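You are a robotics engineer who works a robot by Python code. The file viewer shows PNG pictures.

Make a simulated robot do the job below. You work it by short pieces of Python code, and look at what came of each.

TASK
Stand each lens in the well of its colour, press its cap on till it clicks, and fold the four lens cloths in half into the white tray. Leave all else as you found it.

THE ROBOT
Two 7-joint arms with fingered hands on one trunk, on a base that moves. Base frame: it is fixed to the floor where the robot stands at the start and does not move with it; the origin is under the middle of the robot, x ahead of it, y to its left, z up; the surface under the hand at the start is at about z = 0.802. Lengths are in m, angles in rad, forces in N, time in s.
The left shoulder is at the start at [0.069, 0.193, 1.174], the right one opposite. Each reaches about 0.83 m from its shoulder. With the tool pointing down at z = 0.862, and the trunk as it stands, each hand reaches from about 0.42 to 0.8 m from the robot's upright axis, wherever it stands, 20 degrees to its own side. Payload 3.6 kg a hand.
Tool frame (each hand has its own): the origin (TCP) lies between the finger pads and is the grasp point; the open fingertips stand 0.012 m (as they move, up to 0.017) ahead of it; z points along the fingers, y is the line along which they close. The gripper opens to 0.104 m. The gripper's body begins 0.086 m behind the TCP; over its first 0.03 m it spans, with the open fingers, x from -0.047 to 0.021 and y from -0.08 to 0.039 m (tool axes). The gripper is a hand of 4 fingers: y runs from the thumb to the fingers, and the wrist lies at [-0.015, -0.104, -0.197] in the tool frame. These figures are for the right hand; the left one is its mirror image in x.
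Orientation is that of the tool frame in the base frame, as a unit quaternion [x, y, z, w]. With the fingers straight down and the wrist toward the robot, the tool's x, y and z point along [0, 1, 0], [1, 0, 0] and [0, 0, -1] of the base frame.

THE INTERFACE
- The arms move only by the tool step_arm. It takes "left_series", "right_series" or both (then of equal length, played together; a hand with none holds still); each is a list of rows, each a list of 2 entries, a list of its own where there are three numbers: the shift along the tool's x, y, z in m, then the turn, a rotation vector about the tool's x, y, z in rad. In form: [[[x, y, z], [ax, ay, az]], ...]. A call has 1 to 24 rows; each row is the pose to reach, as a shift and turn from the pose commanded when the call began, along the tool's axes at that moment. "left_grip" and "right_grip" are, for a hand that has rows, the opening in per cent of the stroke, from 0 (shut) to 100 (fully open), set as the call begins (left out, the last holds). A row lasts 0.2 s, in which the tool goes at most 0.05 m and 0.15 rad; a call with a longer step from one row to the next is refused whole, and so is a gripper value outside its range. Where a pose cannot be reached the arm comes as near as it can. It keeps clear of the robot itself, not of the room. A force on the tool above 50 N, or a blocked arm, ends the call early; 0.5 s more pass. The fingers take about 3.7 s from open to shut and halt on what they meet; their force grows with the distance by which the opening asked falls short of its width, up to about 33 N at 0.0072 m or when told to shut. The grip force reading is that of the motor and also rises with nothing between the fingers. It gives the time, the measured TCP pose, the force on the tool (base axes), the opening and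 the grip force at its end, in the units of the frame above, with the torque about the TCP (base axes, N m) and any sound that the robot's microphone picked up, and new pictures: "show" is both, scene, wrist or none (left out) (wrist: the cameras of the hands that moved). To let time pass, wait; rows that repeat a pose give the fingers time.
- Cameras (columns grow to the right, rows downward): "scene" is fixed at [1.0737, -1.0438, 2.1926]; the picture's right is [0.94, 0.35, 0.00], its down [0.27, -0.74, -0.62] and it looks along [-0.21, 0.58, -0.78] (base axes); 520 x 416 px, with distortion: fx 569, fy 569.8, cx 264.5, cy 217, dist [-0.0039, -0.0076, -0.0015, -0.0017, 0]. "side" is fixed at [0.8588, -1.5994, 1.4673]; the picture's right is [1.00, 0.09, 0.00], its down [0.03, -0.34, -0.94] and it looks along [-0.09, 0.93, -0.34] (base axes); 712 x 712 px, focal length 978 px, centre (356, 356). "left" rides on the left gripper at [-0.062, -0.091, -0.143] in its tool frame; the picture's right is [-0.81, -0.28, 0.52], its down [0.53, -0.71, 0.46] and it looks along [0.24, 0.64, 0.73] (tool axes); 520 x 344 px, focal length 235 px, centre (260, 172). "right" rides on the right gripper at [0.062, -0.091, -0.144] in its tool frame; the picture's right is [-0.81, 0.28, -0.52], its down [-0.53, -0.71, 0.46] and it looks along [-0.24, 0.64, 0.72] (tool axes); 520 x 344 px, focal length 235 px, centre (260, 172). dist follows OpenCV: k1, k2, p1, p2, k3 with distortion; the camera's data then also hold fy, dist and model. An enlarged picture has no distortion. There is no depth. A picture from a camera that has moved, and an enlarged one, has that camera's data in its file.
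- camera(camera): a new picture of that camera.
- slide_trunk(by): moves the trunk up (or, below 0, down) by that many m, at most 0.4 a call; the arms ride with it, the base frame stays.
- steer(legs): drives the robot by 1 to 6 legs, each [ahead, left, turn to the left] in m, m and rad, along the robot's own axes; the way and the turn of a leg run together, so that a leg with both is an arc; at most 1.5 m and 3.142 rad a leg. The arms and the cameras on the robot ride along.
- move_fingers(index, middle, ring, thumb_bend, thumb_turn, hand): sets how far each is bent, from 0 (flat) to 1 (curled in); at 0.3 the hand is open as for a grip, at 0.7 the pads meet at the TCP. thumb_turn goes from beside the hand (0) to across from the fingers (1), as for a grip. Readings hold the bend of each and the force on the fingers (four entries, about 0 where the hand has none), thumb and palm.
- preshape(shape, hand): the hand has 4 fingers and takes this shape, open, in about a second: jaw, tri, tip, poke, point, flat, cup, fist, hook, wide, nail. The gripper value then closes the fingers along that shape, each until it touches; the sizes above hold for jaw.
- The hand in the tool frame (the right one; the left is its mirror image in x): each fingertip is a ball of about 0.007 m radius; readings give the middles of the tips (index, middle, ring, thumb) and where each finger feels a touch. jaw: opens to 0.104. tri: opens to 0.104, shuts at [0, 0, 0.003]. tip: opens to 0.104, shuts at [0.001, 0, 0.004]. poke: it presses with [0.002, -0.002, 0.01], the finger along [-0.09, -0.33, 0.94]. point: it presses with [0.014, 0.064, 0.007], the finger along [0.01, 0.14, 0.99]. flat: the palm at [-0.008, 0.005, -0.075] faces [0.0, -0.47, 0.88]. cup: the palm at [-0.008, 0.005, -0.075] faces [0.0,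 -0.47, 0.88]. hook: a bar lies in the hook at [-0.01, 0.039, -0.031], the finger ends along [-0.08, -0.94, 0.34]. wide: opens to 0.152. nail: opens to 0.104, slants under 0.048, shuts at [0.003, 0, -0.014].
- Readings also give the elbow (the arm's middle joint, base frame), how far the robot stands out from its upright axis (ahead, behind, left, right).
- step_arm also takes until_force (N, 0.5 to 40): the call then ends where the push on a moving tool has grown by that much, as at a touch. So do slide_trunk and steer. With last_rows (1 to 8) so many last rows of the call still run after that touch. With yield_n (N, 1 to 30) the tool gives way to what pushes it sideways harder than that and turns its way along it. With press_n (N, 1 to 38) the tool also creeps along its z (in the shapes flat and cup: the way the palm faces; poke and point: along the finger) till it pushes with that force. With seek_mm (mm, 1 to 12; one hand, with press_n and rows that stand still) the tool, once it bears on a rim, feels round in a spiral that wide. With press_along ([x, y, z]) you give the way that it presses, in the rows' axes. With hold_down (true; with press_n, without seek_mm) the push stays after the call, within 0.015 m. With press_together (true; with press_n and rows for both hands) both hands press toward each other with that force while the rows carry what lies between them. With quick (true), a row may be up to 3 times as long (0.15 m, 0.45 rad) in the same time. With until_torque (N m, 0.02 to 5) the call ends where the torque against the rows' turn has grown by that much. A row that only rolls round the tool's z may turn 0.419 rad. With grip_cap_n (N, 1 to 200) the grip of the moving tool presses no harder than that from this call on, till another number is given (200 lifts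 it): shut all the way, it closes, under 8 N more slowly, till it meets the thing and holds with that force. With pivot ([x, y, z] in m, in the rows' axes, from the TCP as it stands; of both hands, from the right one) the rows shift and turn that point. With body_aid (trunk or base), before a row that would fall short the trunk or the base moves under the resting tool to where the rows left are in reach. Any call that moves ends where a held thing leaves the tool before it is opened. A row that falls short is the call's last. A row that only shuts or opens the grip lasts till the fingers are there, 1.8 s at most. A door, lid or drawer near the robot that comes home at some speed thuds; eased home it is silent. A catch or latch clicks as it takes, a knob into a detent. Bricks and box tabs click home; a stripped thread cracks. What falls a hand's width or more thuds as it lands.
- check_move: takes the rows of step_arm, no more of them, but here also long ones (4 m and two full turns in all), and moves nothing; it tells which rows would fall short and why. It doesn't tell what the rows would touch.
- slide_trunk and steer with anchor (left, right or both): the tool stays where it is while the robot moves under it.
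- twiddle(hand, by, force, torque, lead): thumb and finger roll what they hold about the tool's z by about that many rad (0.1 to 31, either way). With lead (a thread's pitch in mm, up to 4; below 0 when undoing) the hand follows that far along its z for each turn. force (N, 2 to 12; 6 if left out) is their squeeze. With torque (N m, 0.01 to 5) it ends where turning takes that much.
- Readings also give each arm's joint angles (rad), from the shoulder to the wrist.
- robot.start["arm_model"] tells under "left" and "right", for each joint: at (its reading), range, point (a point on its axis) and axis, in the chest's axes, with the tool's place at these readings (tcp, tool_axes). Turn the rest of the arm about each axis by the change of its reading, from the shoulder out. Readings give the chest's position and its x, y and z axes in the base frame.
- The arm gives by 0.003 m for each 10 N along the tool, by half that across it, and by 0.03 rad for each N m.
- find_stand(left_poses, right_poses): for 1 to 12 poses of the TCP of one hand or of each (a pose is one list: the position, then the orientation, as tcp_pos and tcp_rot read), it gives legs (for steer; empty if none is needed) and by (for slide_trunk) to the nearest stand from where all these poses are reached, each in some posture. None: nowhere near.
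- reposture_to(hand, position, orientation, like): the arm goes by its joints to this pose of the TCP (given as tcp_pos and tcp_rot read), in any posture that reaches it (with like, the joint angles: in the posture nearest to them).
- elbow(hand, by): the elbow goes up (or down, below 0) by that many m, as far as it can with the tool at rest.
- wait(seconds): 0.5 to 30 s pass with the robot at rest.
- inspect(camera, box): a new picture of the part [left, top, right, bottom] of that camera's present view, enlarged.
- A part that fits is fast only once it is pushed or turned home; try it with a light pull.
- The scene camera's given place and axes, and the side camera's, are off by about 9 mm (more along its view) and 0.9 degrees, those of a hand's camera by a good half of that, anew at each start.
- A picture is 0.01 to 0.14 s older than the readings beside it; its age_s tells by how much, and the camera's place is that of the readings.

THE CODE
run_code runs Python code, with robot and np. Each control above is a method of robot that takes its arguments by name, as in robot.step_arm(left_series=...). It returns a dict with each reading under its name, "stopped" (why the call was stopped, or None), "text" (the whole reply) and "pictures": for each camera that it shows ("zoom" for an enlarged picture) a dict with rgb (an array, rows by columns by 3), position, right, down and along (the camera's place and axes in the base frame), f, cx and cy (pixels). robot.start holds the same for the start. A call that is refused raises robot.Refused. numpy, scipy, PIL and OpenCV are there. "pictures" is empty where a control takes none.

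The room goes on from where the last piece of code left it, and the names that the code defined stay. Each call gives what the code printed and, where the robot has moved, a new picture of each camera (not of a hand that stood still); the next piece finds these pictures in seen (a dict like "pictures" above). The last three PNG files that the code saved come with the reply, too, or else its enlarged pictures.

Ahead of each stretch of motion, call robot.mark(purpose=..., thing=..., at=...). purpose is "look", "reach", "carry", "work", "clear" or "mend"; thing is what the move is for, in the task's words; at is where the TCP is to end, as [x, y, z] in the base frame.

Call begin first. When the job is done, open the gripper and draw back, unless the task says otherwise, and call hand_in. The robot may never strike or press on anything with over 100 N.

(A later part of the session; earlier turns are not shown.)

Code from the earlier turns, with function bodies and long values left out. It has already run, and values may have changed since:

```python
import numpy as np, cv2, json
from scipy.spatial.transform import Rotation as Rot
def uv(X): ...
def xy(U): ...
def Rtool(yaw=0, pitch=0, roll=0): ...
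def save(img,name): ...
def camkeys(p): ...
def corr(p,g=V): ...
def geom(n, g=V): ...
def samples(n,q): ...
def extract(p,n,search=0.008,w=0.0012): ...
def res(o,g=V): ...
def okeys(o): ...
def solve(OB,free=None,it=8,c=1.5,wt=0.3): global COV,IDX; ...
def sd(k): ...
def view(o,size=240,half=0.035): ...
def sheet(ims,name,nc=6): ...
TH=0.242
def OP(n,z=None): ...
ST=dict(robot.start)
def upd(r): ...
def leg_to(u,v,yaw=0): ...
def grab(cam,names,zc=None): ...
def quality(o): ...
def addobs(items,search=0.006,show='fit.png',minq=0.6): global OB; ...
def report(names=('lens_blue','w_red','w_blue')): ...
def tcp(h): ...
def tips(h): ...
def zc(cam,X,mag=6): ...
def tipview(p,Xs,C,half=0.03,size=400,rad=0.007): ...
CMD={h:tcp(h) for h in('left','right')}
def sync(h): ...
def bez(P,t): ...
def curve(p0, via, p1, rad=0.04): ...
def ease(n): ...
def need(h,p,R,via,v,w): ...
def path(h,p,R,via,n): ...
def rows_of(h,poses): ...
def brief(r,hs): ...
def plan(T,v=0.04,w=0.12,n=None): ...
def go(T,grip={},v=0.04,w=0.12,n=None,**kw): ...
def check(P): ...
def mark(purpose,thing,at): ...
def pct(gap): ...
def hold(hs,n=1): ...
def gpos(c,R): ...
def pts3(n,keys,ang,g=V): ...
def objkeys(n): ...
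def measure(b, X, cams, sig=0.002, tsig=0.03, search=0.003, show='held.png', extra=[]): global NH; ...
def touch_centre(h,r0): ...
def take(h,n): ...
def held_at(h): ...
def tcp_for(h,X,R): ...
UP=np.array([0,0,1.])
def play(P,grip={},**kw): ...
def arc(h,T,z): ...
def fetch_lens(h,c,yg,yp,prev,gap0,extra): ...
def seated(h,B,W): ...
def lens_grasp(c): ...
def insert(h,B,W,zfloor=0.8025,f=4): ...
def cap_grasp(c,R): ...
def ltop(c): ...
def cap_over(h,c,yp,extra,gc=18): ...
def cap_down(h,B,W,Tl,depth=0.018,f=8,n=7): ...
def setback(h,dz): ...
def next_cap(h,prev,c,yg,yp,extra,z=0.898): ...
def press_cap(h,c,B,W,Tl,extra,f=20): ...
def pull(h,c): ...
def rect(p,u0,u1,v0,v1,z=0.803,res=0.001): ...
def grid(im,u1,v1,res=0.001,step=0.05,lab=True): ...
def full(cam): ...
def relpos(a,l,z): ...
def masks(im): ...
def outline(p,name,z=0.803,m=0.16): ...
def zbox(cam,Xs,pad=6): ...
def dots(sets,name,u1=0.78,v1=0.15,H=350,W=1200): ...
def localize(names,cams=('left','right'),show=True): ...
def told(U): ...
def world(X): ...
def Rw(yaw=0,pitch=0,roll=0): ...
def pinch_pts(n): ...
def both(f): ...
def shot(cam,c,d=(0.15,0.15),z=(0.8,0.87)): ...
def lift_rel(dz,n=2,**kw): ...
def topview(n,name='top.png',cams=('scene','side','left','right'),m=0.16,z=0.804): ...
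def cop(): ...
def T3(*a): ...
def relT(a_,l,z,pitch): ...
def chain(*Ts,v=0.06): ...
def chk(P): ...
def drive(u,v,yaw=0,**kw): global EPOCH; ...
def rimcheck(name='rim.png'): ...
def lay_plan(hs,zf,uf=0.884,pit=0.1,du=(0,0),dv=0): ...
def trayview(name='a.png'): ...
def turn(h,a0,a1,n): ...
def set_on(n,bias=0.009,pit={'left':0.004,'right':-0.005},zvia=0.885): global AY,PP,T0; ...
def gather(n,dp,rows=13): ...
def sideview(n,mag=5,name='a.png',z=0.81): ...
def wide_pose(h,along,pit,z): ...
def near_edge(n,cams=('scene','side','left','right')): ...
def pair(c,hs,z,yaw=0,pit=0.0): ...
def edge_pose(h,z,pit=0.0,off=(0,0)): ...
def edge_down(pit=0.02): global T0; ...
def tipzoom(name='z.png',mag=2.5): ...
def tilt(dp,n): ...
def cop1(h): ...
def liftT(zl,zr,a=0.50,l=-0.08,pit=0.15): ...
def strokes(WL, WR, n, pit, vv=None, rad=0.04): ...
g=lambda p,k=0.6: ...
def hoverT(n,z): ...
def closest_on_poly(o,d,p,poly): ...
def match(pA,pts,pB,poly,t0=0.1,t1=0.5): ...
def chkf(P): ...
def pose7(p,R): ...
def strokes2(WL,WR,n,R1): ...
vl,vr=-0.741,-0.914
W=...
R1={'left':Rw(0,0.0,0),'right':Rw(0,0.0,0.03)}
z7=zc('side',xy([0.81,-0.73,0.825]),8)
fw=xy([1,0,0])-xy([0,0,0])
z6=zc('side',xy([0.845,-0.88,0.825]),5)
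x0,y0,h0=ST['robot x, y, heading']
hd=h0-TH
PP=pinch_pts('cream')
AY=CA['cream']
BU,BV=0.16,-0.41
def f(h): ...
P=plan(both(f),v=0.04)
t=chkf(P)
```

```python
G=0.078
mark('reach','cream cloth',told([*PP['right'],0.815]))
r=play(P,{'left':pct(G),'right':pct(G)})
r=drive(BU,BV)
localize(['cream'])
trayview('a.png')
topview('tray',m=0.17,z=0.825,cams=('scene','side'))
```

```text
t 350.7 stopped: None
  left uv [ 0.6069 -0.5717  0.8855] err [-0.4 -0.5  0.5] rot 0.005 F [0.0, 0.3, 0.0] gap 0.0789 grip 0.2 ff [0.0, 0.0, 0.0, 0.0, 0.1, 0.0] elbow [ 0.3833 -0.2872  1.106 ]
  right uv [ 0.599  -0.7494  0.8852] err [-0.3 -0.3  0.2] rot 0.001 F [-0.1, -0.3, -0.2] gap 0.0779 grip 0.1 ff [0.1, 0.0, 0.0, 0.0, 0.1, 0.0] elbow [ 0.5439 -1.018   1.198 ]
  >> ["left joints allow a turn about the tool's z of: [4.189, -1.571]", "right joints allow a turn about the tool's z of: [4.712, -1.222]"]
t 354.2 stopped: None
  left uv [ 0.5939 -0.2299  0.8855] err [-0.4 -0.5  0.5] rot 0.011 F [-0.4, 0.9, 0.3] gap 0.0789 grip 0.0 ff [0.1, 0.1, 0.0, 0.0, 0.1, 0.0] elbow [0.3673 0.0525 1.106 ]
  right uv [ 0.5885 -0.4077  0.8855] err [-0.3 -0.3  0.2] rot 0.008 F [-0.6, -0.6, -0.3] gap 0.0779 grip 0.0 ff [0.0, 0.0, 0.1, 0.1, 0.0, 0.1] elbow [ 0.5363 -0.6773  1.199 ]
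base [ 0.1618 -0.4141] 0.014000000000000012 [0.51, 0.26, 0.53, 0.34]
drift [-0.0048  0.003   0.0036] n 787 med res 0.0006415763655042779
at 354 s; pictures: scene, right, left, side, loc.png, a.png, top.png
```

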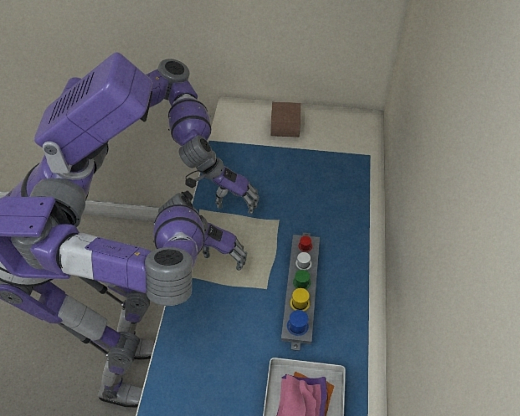

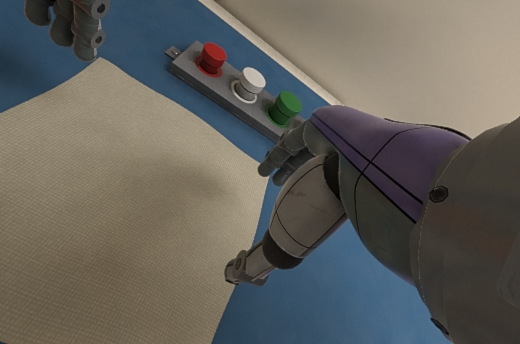

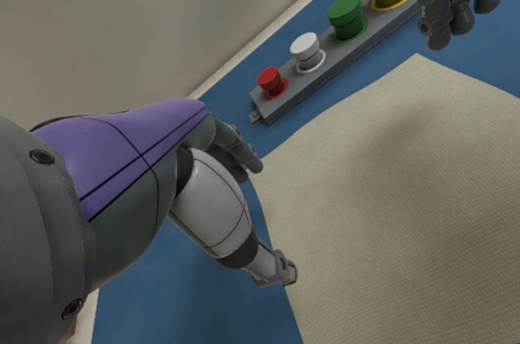

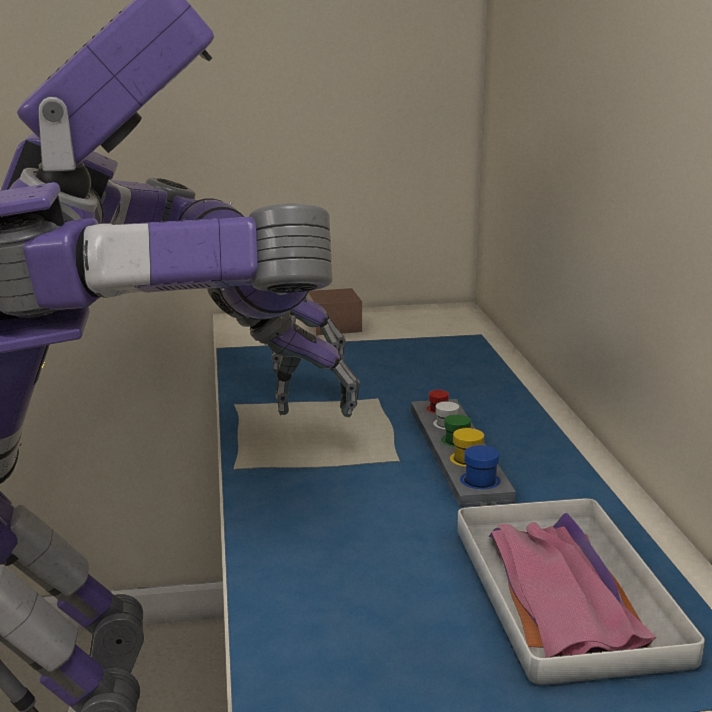

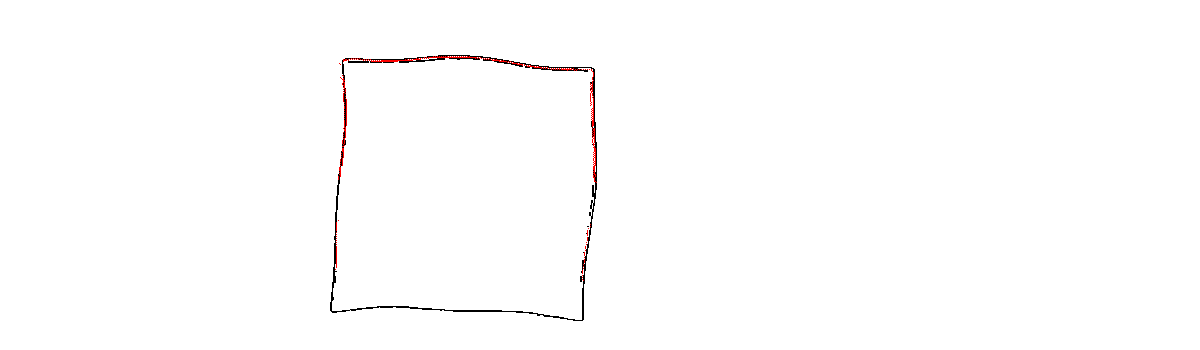

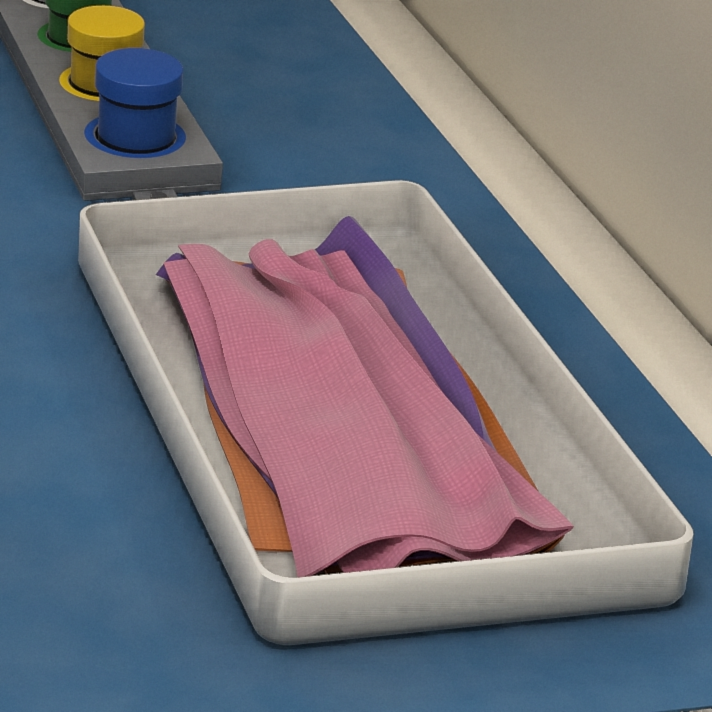

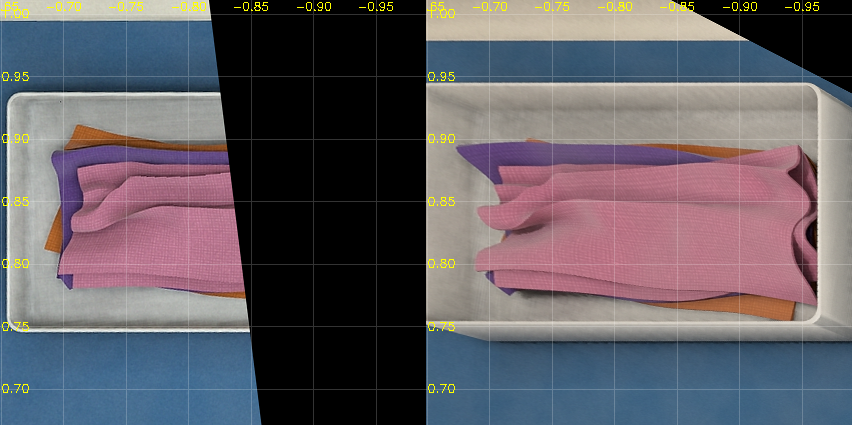

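```python
PIT={'left':0.008,'right':0.008}
P=plan(both(lambda h:(told([*PP[h],0.8195]),Rw(AY,PIT[h]))),v=0.02); t=chkf(P); print(t[:200]); assert 'every row' in t
mark('reach','cream cloth',told([*PP['right'],0.815]))
r=play(P)
T0={h:(np.array(r[h+'_wrist_force']),np.array(r[h+'_ft_torque'])) for h in CMD}
r=play(hold(['left','right'],5),press_n=7)
for h in CMD: cop1(h); print(np.round([uv(world(t))[:2]-PP[h] for t in tips(h)],4).tolist())
save(zc('side',xy([0.59,-0.36,0.82]),5)['rgb'],'a.png')
```

```text
every row is in reach
t 355.7 stopped: None
  left uv [ 0.5989 -0.2288  0.8197] err [0.2 0.2 0.2] rot 0.009 F [-0.4, 0.2, 0.3] gap 0.0789 grip 0.1 ff [0.0, 0.0, 0.0, 0.0, 0.1, 0.0] elbow [0.3654 0.0447 1.078 ]
  right uv [ 0.5906 -0.4067  0.8195] err [-0.4  0.   0. ] rot 0.009 F [-0.2, -0.3, -0.4] gap 0.0779 grip 0.1 ff [0.1, 0.1, 0.0, 0.0, 0.0, 0.0] elbow [ 0.5397 -0.6637  1.152 ]
  >> ["left joints allow a turn about the tool's z of: [4.014, -1.745]", "right joints allow a turn about the tool's z of: [4.887, -1.396]"]
t 357.1 stopped: None
  left uv [ 0.5992 -0.2292  0.8141] err [ 0.5 -0.1  0. ] rot 0.011 F [-1.0, 1.6, 7.7] gap 0.0779 grip 0.1 ff [0.1, 0.0, 0.0, 0.0, 0.0, 0.0] elbow [0.3651 0.0438 1.074 ]
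  right uv [ 0.591  -0.4067  0.8139] err [-0.2  0.1 -0. ] rot 0.010 F [0.2, -0.9, 7.6] gap 0.0775 grip 0.1 ff [0.1, 0.0, 0.0, 0.0, 0.1, 0.1] elbow [ 0.54   -0.6627  1.148 ]
  >> ['left_mean force: [-0.35, 1.1, 4.26]', 'right_mean force: [0.11, -0.46, 4.24]', "left joints allow a turn about the tool's z of: [4.014, -1.745]", "right joints allow a turn about the tool's z of: [4.887, -1.396]"]
left F [-0.247  1.503  7.4  ] cop ahead 0.002 left -0.006 tips z [0.8109 0.8105 0.8151 0.8103] y [ 0.0457  0.0454  0.0472 -0.0486] ff [0.1, 0.0, 0.0, 0.0, 0.0, 0.0]
[[0.0459, -0.0093], [0.0466, 0.0083], [0.0493, 0.0255], [-0.0479, 0.0035]]
right F [ 0.2446 -0.6784  8.    ] cop ahead -0.019 left -0.007 tips z [0.8107 0.8103 0.8144 0.8107] y [ 0.0461  0.0459  0.0464 -0.0472] ff [0.1, 0.0, 0.0, 0.0, 0.1, 0.1]
[[0.0463, 0.0032], [0.0451, -0.0138], [0.0445, -0.0307], [-0.0472, 0.0029]]
at 357 s; pictures: scene, right, left, side, a.png
```

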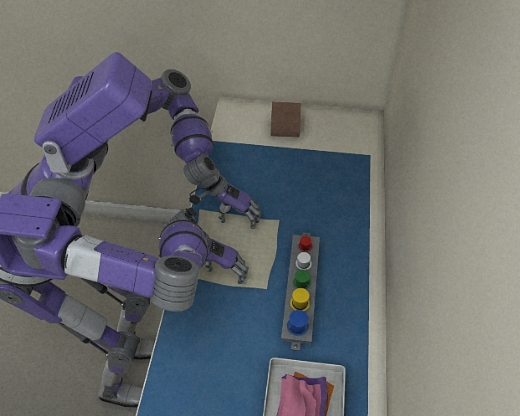

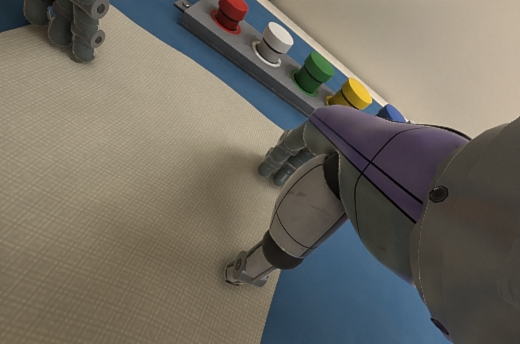

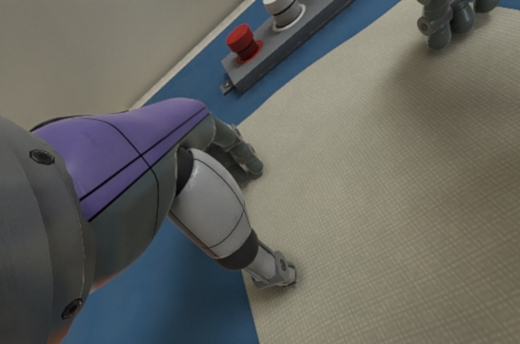

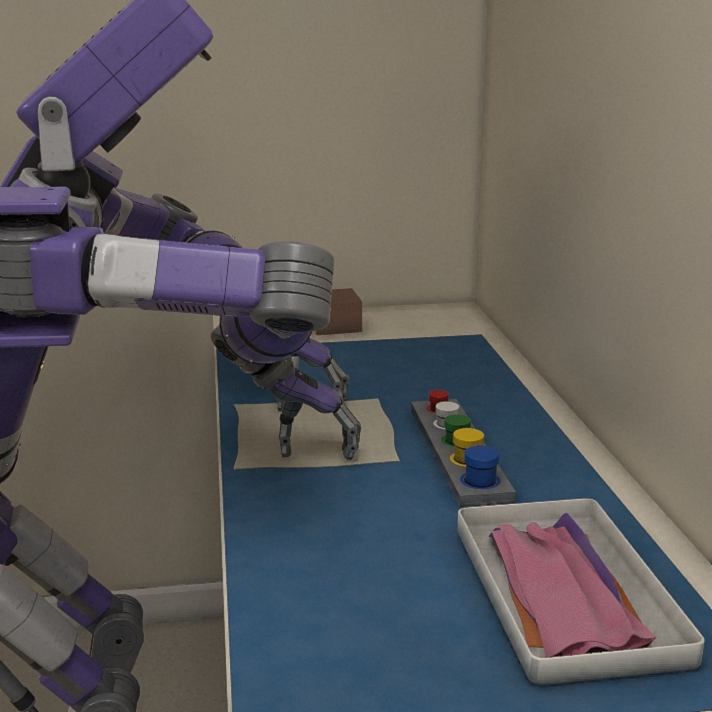

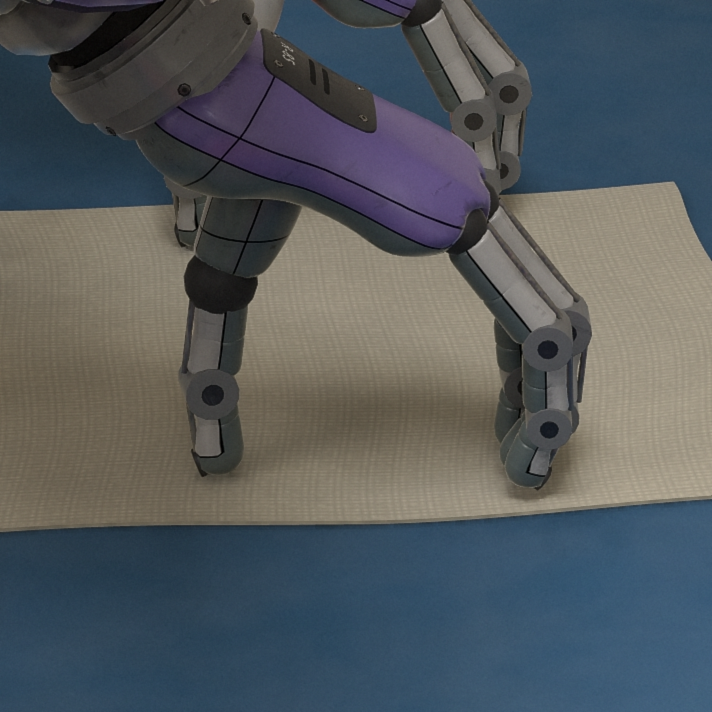

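```python
mark('work','cream cloth',tcp('right')[0])
r=play(tilt({'left':-0.005,'right':-0.012},17),{'left':0,'right':0},press_n=7,grip_cap_n=16)
for h in CMD: cop1(h); print(ST[h+'_fingertips'])
save(g(zc('side',xy([0.59,-0.38,0.82]),6),0.8),'a.png')
tipzoom()
topview('cream',m=0.16)
```

```text
t 361.0 stopped: None
  left uv [ 0.6005 -0.2304  0.8135] err [ 2. -1.  0.] rot 0.018 F [2.2, -0.6, 7.9] gap 0.0178 grip 16.0 ff [0.1, 0.0, 0.0, 0.0, 0.1, 0.0] elbow [0.3661 0.0435 1.074 ]
  right uv [ 0.5927 -0.406   0.8128] err [ 1.3  1.2 -0. ] rot 0.015 F [3.4, 0.4, 7.4] gap 0.0178 grip 16.3 ff [0.0, 0.0, 0.0, 0.1, 0.1, 0.1] elbow [ 0.5402 -0.6617  1.148 ]
  >> ['left_mean force: [1.3, 0.73, 6.71]', 'right_mean force: [1.83, -0.32, 6.56]', "left joints allow a turn about the tool's z of: [4.014, -1.745]", "right joints allow a turn about the tool's z of: [4.887, -1.396]"]
left F [ 2.3325 -1.3998  7.6   ] cop ahead 0.012 left -0.011 tips z [0.8093 0.8116 0.8137 0.8138] y [ 0.0087  0.0193  0.0128 -0.0056] ff [0.1, 0.0, 0.0, 0.0, 0.1, 0.0]
[[-0.0059, 0.0087, 0.0044], [0.0109, 0.0193, 0.0022], [0.028, 0.0128, -0.0001], [-0.0009, -0.0056, -0.0004]]
right F [ 3.6628 -0.1831  7.8   ] cop ahead -0.012 left 0.006 tips z [0.8113 0.8085 0.8122 0.8147] y [ 0.0096  0.0181  0.0127 -0.0022] ff [0.0, 0.0, 0.0, 0.1, 0.1, 0.1]
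[[0.0051, 0.0096, 0.0016], [-0.0113, 0.0181, 0.0044], [-0.0287, 0.0127, 0.0007], [0.0012, -0.0022, -0.0019]]
at 362 s; pictures: scene, right, left, side, a.png, z.png, top.png
```

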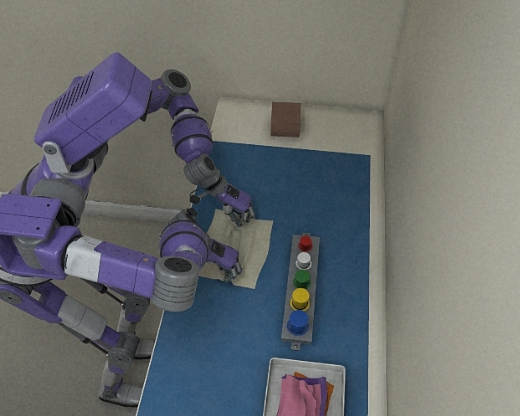

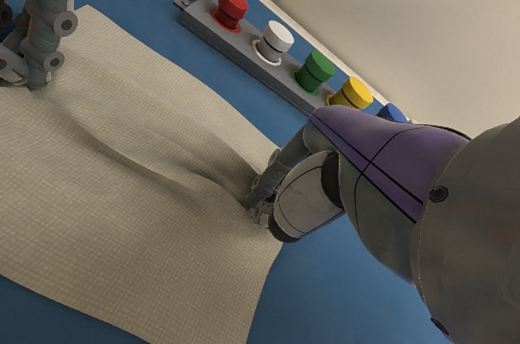

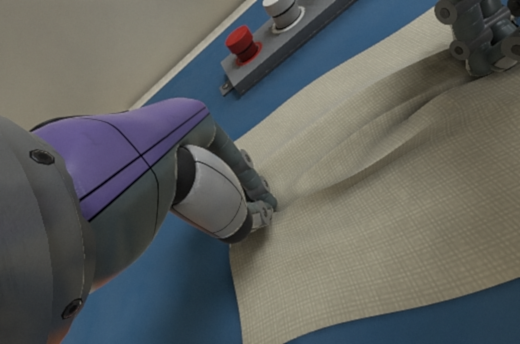

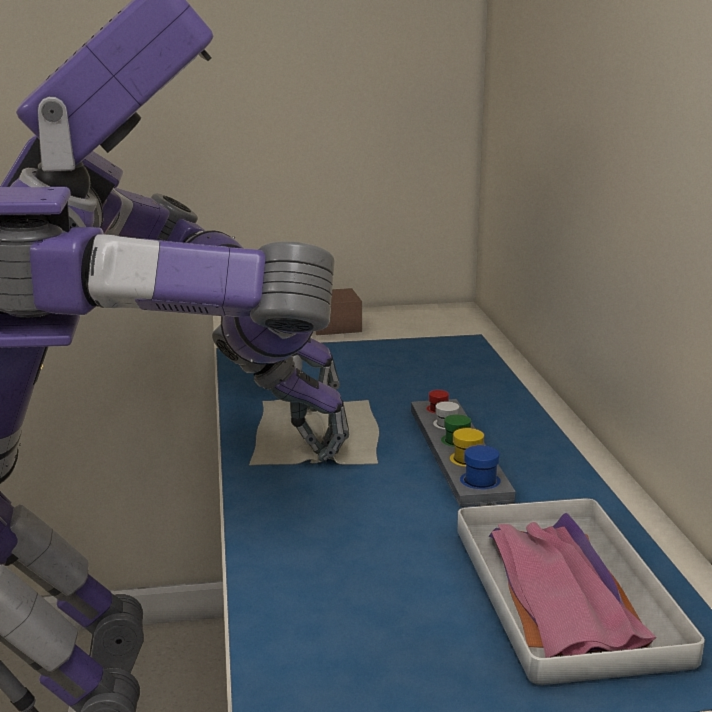

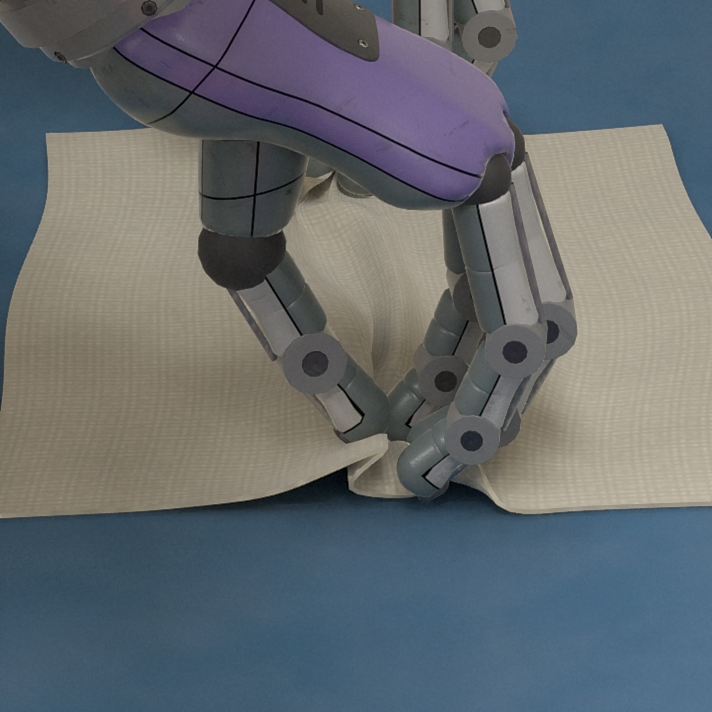

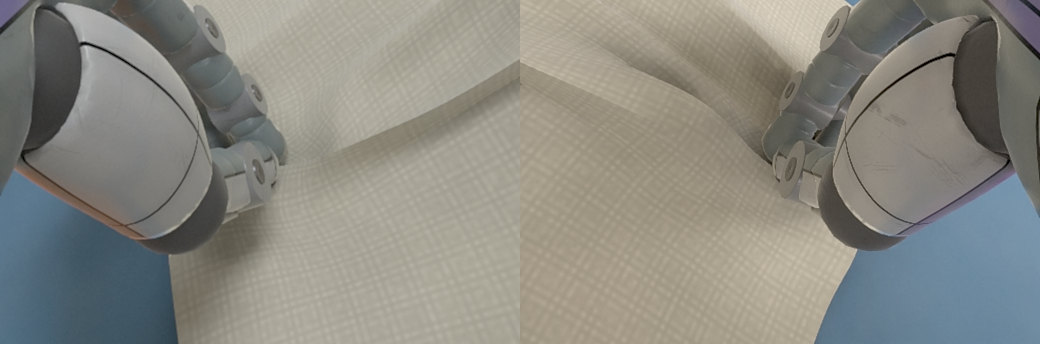

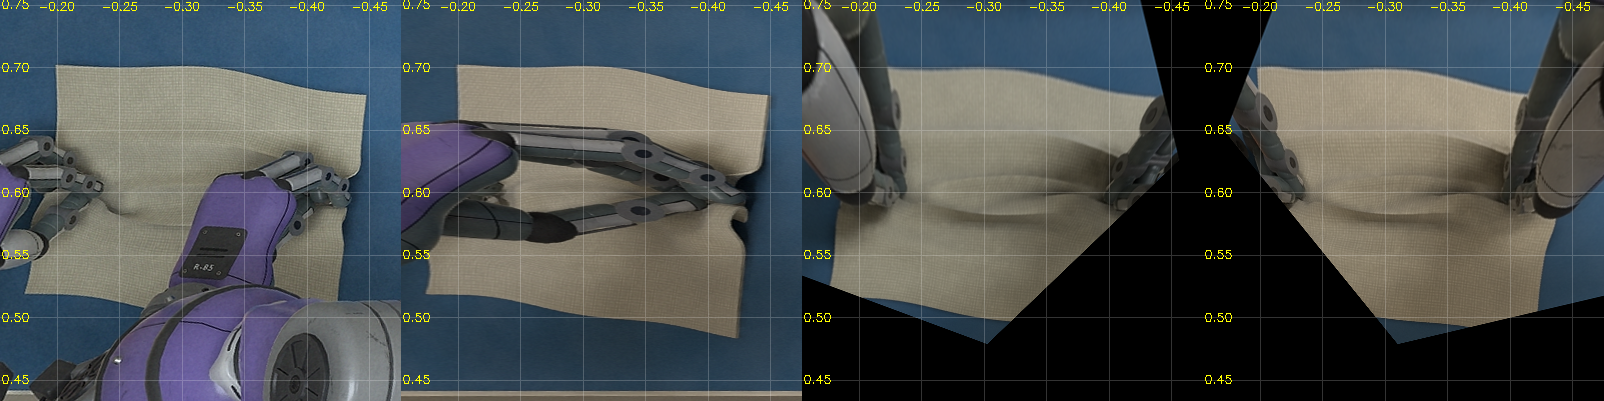

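```python
a_=zc('right',xy([0.60,-0.225,0.815]),5); b_=zc('left',xy([0.595,-0.405,0.815]),5); c_=zc('scene',xy([0.60,-0.215,0.812]),10); d_=zc('scene',xy([0.595,-0.41,0.812]),10)
sheet([g(a_,0.8),g(b_,0.8),g(c_,0.8)[:344],g(d_,0.8)[:344]],'z.png',2)
save(g(zc('side',xy([0.60,-0.23,0.812]),12),0.7),'a.png')
save(g(zc('side',xy([0.595,-0.42,0.812]),12),0.7),'b.png')
```

```text
at 363 s; pictures: z.png, a.png, b.png
```

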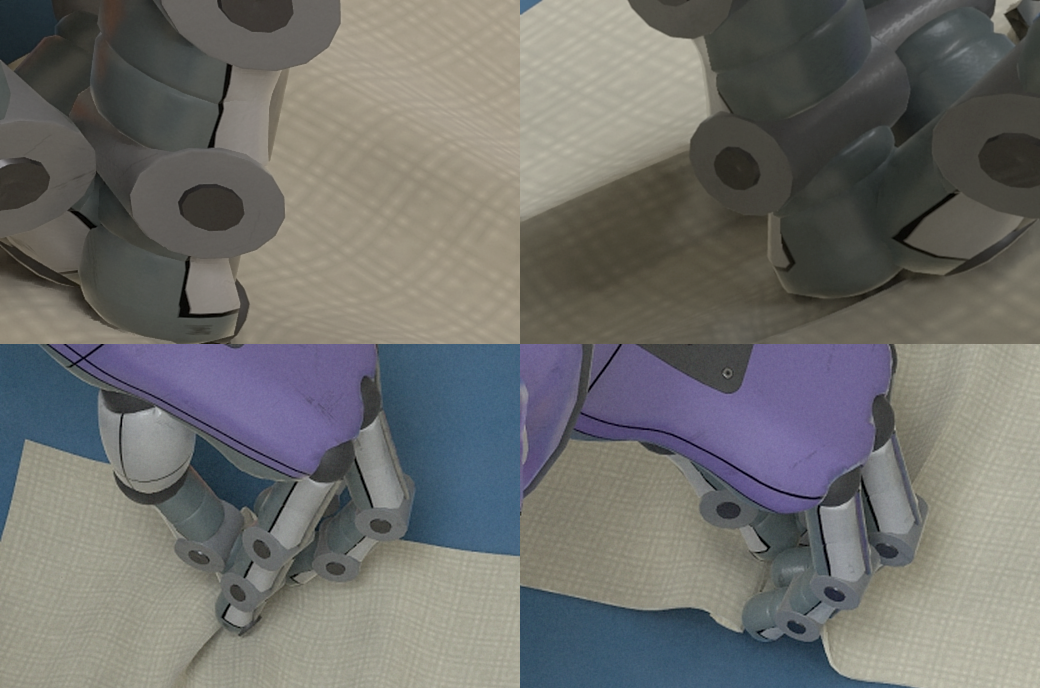

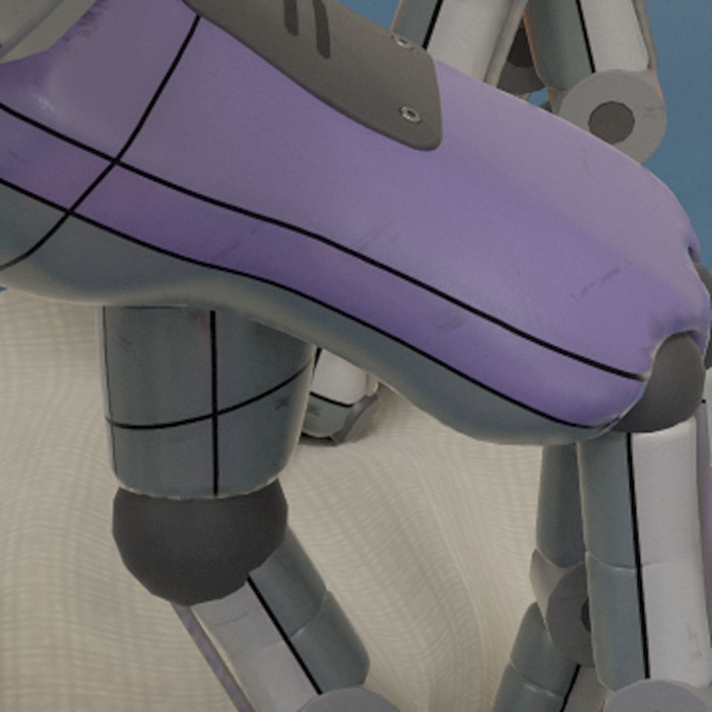

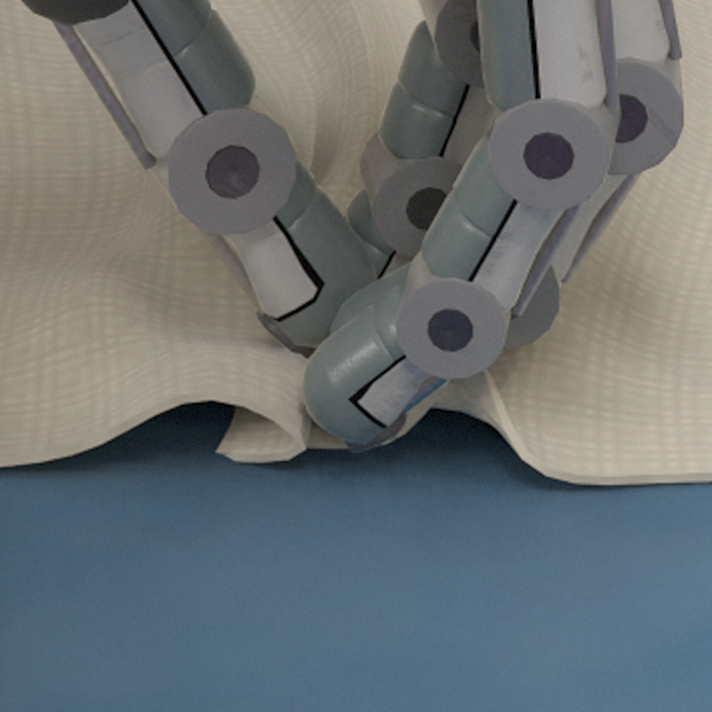

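```python
mark('carry','cream cloth',tcp('right')[0]+UP*0.025)
r=lift_rel(0.029,4)
for h in CMD: print(ST[h+'_fingertips'])
if r['stopped']: sync('left'); sync('right')
save(g(zc('side',xy([0.59,-0.36,0.82]),6),0.8),'a.png')
tipzoom()
topview('cream',m=0.16)
```

```text
t 364.3 stopped: None
  left uv [ 0.5984 -0.2288  0.8385] err [-0.4  0.1  0. ] rot 0.010 F [-0.5, 0.5, 0.2] gap 0.0 grip 15.9 ff [0.0, 0.0, 0.0, 0.0, 0.0, 0.0] elbow [0.3651 0.0479 1.084 ]
  right uv [ 0.5909 -0.4064  0.8392] err [-0.3  0.4  0. ] rot 0.011 F [-0.2, -0.2, -0.5] gap 0.0 grip 16.2 ff [0.0, 0.0, 0.1, 0.0, 0.0, 0.1] elbow [ 0.5397 -0.6678  1.165 ]
  >> ["left joints allow a turn about the tool's z of: [4.014, -1.745]", "right joints allow a turn about the tool's z of: [4.887, -1.396]"]
[[-0.0092, -0.0031, 0.0024], [0.0107, 0.0074, 0.0017], [0.0265, 0.0011, 0.0], [0.0001, 0.0039, -0.0014]]
[[0.0057, 0.0048, 0.004], [-0.0108, 0.0063, 0.0017], [-0.0281, 0.0015, 0.0007], [-0.0016, 0.0021, -0.0006]]
at 364 s; pictures: scene, right, left, side, a.png, z.png, top.png
```

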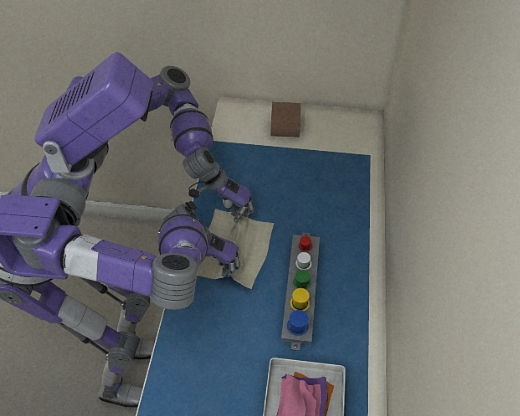

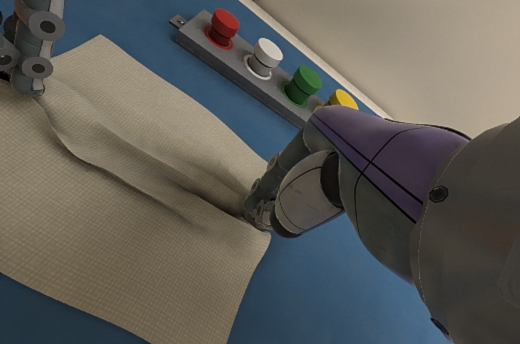

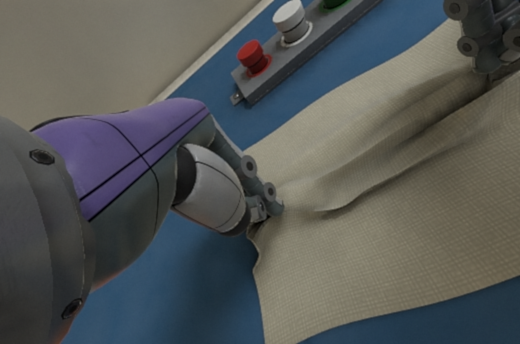

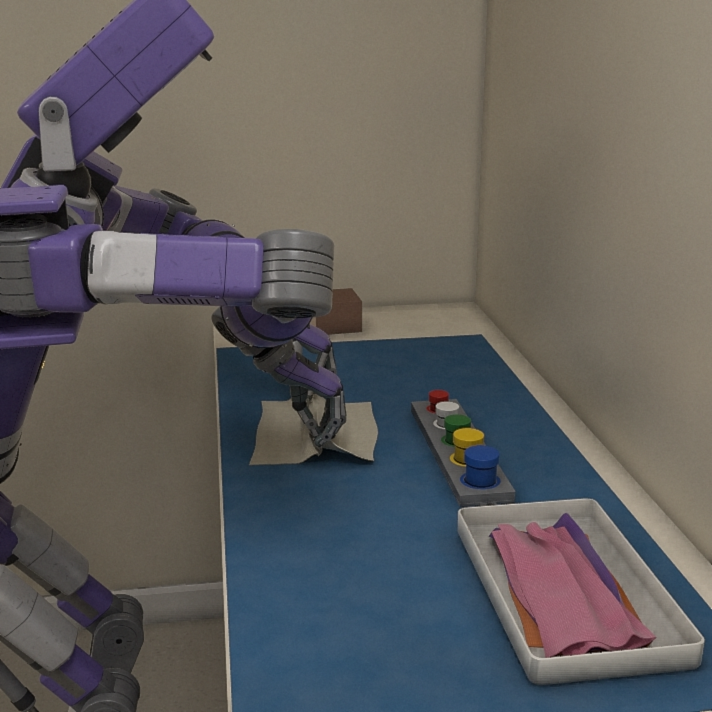

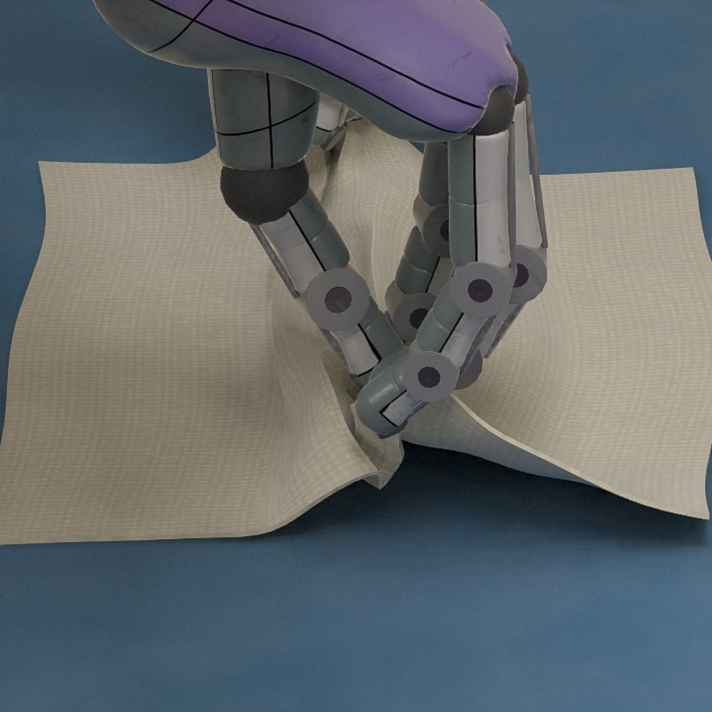

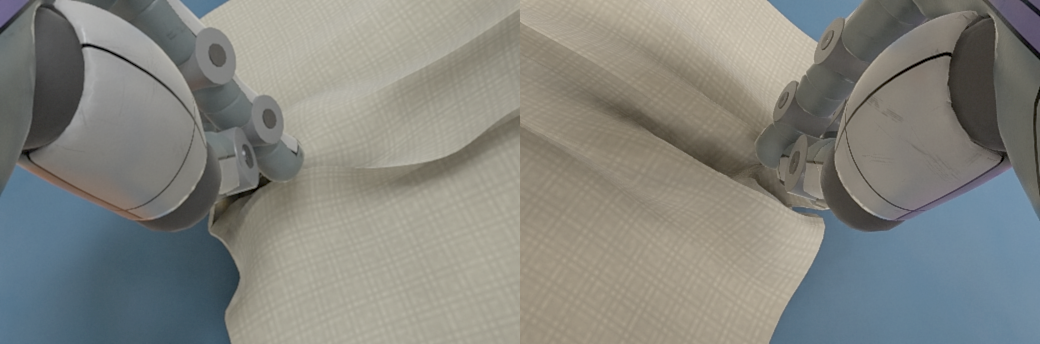

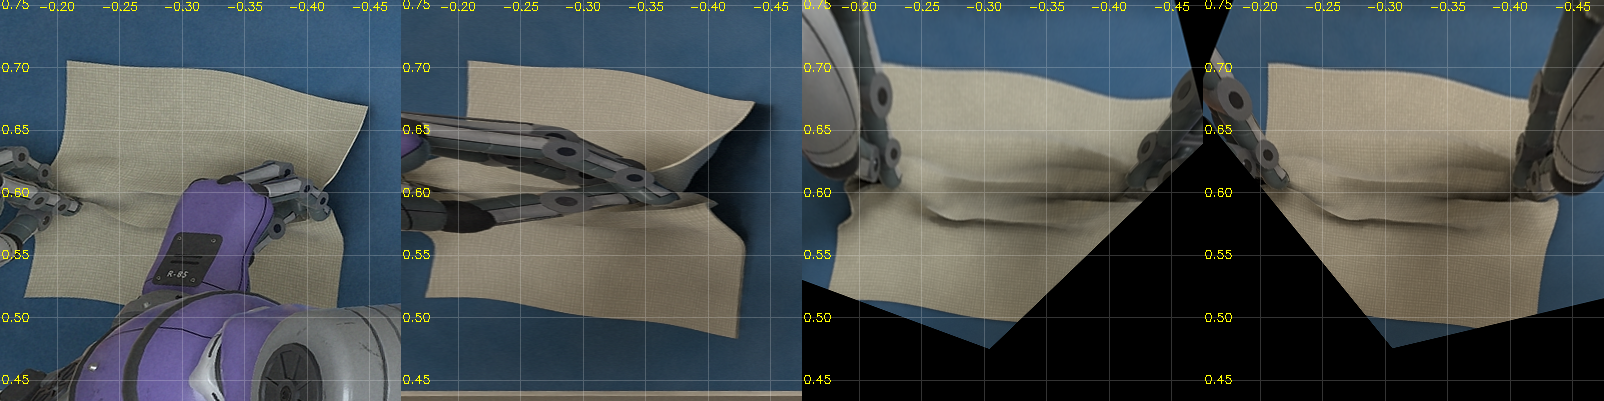

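```python
mark('mend','cream cloth',tcp('right')[0]-UP*0.023)
P=both(lambda h:[(np.r_[CMD[h][0][:2],CMD[h][0][2]*(1-s)+0.8195*s],CMD[h][1]@Rot.from_rotvec([-0.006*s,0,0]).as_matrix()) for s in ease(3)])
r=play(P)
r=play(hold(['left','right'],3),press_n=5)
r=play(hold(['left','right'],18),{'left':100,'right':100},press_n=5)
for h in CMD: cop1(h)
save(g(zc('side',xy([0.59,-0.36,0.82]),4.5),0.9),'a.png')
topview('cream',m=0.16)
```

```text
t 365.5 stopped: None
  left uv [ 0.5991 -0.2285  0.8203] err [0.2 0.5 0.8] rot 0.011 F [0.0, 0.8, 1.0] gap 0.0 grip 15.9 ff [0.0, 0.0, 0.0, 0.0, 0.1, 0.0] elbow [0.3634 0.0452 1.076 ]
  right uv [ 0.5912 -0.4068  0.8197] err [0.1 0.  0.2] rot 0.012 F [0.0, -0.4, 0.2] gap 0.0 grip 16.2 ff [0.0, 0.1, 0.0, 0.0, 0.1, 0.0] elbow [ 0.5394 -0.6646  1.152 ]
  >> ["left joints allow a turn about the tool's z of: [4.014, -1.745]", "right joints allow a turn about the tool's z of: [4.887, -1.396]"]
t 366.7 stopped: stopped in row 3 (right hand): the held thing left the tool; the commanded pose is now the measured one
  left uv [ 0.5988 -0.2292  0.8191] err [ 0.1 -0.2  0. ] rot 0.011 F [-0.3, 0.4, 1.6] gap 0.0 grip 16.5 ff [0.0, 0.0, 0.0, 0.0, 0.0, 0.0] elbow [0.3644 0.045  1.075 ]
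  right uv [ 0.591  -0.4068  0.8165] err [-0.1  0.  -0. ] rot 0.012 F [0.0, -0.4, 0.4] gap 0.0 grip 15.8 ff [0.1, 0.1, 0.0, 0.0, 0.0, 0.1] elbow [ 0.5397 -0.6637  1.1501]
  >> ['left_mean force: [-0.17, 0.44, 2.05]', 'right_mean force: [0.01, -0.31, 0.32]', "left joints allow a turn about the tool's z of: [4.014, -1.745]", "right joints allow a turn about the tool's z of: [4.887, -1.396]", 'stopped in row 3 (right hand): the held thing left the tool; the commanded pose is now the measured one']
t 371.6 stopped: None
  left uv [ 0.5991 -0.229   0.8141] err [0.3 0.  0. ] rot 0.016 F [-0.6, 1.3, 4.4] gap 0.0947 grip 0.1 ff [0.1, 0.0, 0.1, 0.1, 0.0, 0.0] elbow [0.3632 0.0443 1.072 ]
  right uv [ 0.5911 -0.4066  0.8131] err [-0.1  0.2 -0. ] rot 0.016 F [-0.6, -1.8, 4.9] gap 0.0964 grip 0.1 ff [0.1, 0.0, 0.0, 0.0, 0.1, 0.0] elbow [ 0.5402 -0.6617  1.146 ]
  >> ['left_mean force: [-0.23, 1.3, 3.88]', 'right_mean force: [-0.54, -1.28, 4.09]', "left joints allow a turn about the tool's z of: [4.014, -1.745]", "right joints allow a turn about the tool's z of: [4.887, -1.396]"]
left F [0.0694 1.1159 4.1   ] cop ahead 0.037 left -0.007 tips z [0.8125 0.8108 0.8156 0.811 ] y [ 0.0575  0.059   0.0588 -0.0567] ff [0.1, 0.0, 0.1, 0.1, 0.0, 0.0]
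right F [-0.7478 -1.3604  5.3   ] cop ahead 0.050 left -0.005 tips z [0.81   0.8091 0.8145 0.8102] y [ 0.0594  0.0587  0.0589 -0.0603] ff [0.1, 0.0, 0.0, 0.0, 0.1, 0.0]
at 372 s; pictures: scene, right, left, side, a.png, top.png
```

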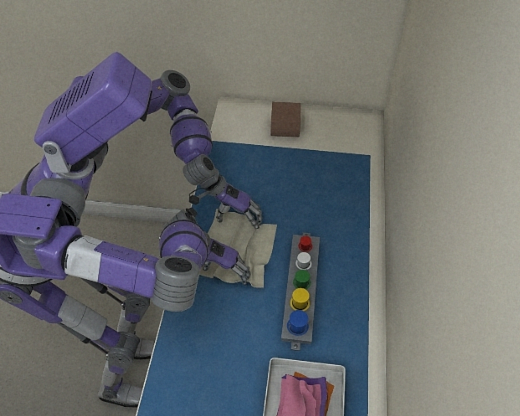

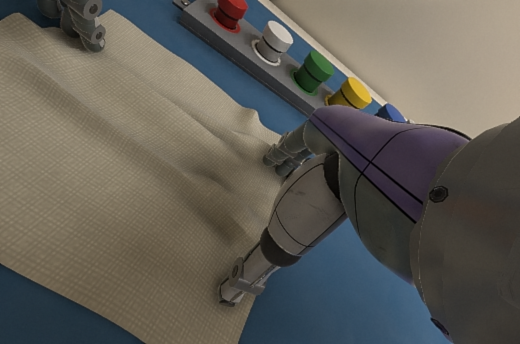

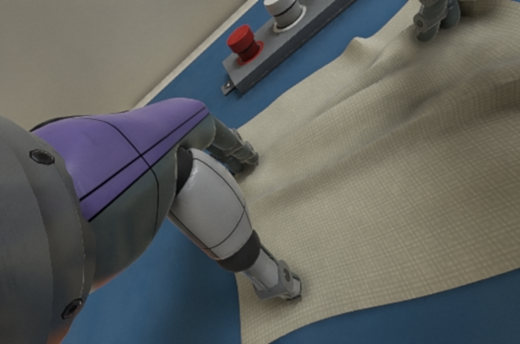

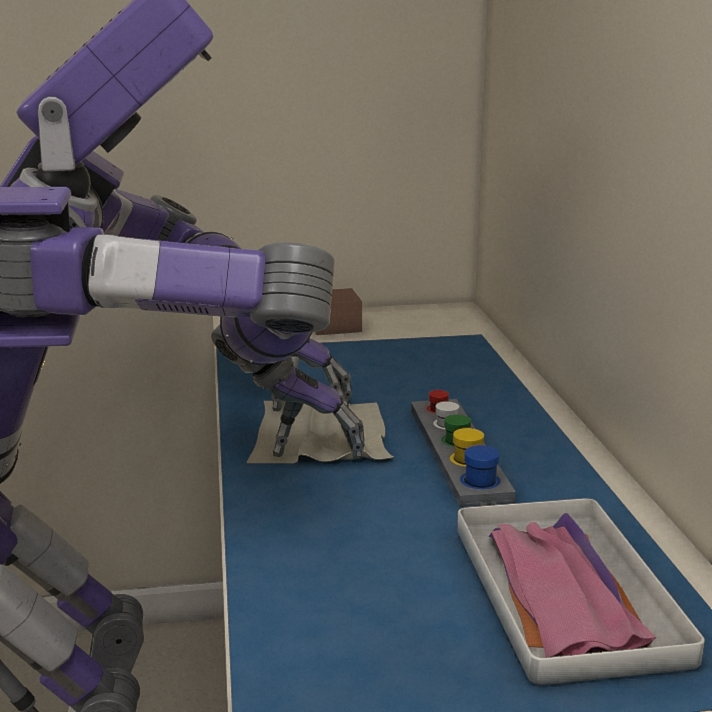

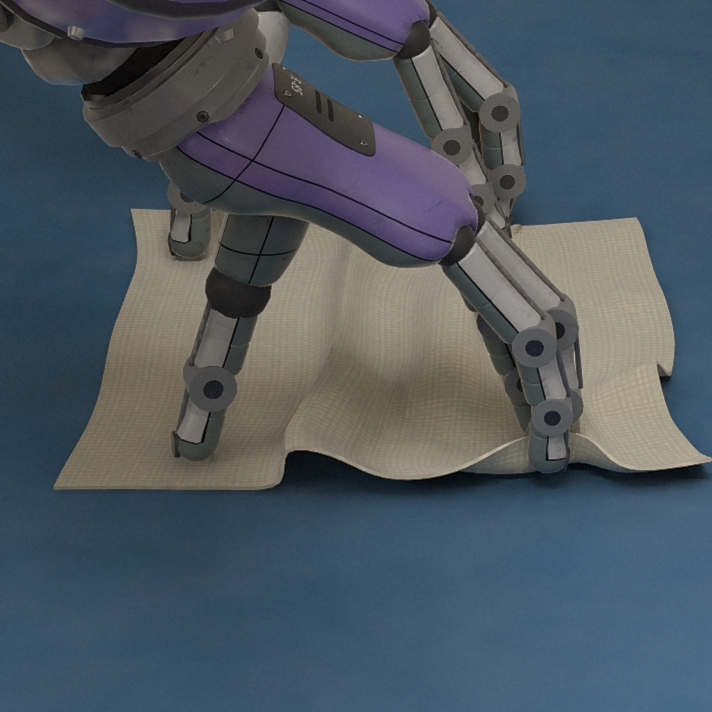

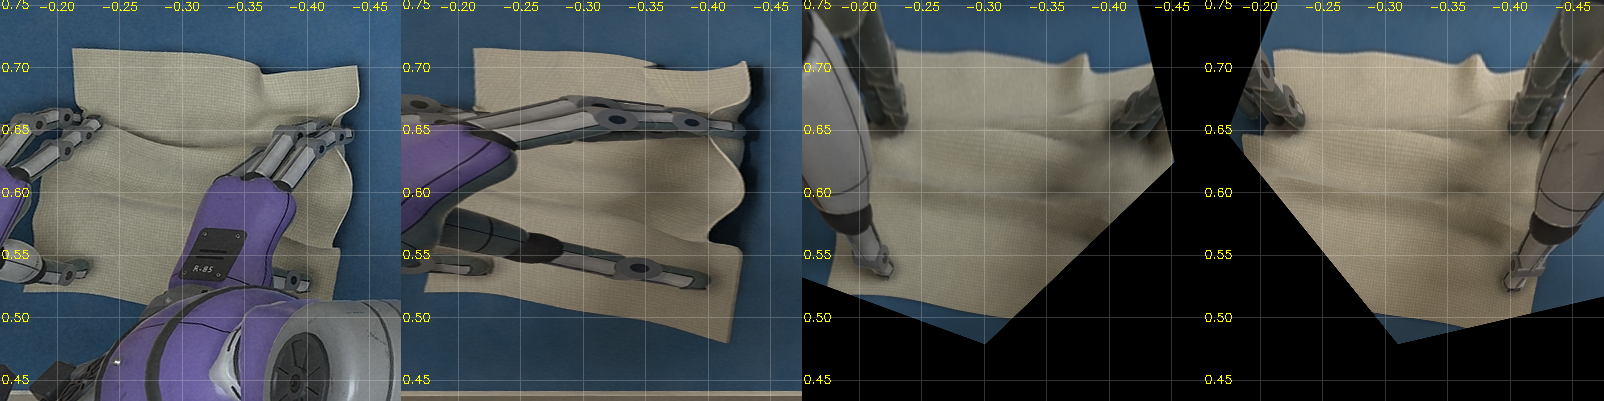

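```python
O=near_edge('cream',('scene','side'))
for v0 in (-0.18,-0.207,-0.23,-0.36,-0.382,-0.41):
    m=(np.abs(O[:,1]-v0)<0.004); print(v0,np.round(np.min(O[m,0]),4) if m.any() else None,m.sum())
G=0.058; AY=-0.15; e1=np.array([np.cos(AY),np.sin(AY)])
TH_={'left':np.array([0.5235,-0.208]),'right':np.array([0.494,-0.382])}
x0,y0,h0=ST['robot x, y, heading']; hd=h0-TH
BU,BV=0.085,-0.41
def f(h):
    C=TH_[h]+e1*(G/2+0.008); T=relpos(C[0]-BU,C[1]-BV,0.852); p0=CMD[h][0]
    return (T,Rtool(hd+AY,0.006),[np.r_[p0[:2],0.85]])
P=plan(both(f),v=0.025); t=chkf(P); print(len(P['left']),t[:300]); assert 'every row' in t
mark('mend','cream cloth',told([0.53,-0.3875,0.815]))
r=play(P,{'left':pct(G),'right':pct(G)})
for h in CMD: CMD[h]=(np.r_[CMD[h][0][:2],tcp(h)[0][2]],CMD[h][1])
r=drive(BU,BV)
topview('cream',m=0.16)
```

```text
-0.18 0.5198 28
-0.207 0.5198 18
-0.23 0.5178 21
-0.36 0.4938 8
-0.382 0.4868 8
-0.41 0.4798 8
4 every row is in reach
t 375.7 stopped: None
  left uv [ 0.6344 -0.2114  0.8507] err [-0.1  0.3 -1.3] rot 0.012 F [-0.2, 0.4, 0.3] gap 0.0554 grip 0.0 ff [0.0, 0.1, 0.0, 0.0, 0.0, 0.0] elbow [0.3649 0.051  1.094 ]
  right uv [ 0.6072 -0.3861  0.8503] err [ 0.2 -0.  -1.7] rot 0.010 F [0.0, -0.4, -0.3] gap 0.0554 grip 0.1 ff [0.0, 0.0, 0.0, 0.0, 0.0, 0.0] elbow [ 0.5433 -0.6449  1.165 ]
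  >> ["left joints allow a turn about the tool's z of: [3.84, -1.92]", "right joints allow a turn about the tool's z of: [4.712, -1.396]"]
t 377.0 stopped: None
  left uv [ 0.5621 -0.2171  0.8512] err [-0.1  0.3  0. ] rot 0.011 F [-0.4, 0.3, 0.5] gap 0.0578 grip 0.0 ff [0.0, 0.0, 0.1, 0.0, 0.0, 0.0] elbow [0.2977 0.0501 1.094 ]
  right uv [ 0.5318 -0.3909  0.8502] err [ 0.2 -0.   0. ] rot 0.007 F [0.0, -0.2, -0.1] gap 0.0571 grip 0.1 ff [0.0, 0.0, 0.0, 0.0, 0.0, 0.0] elbow [ 0.464  -0.6491  1.165 ]
base [ 0.084  -0.4125] -0.00799999999999998 [0.54, 0.26, 0.53, 0.3]
at 377 s; pictures: scene, right, left, side, top.png
```

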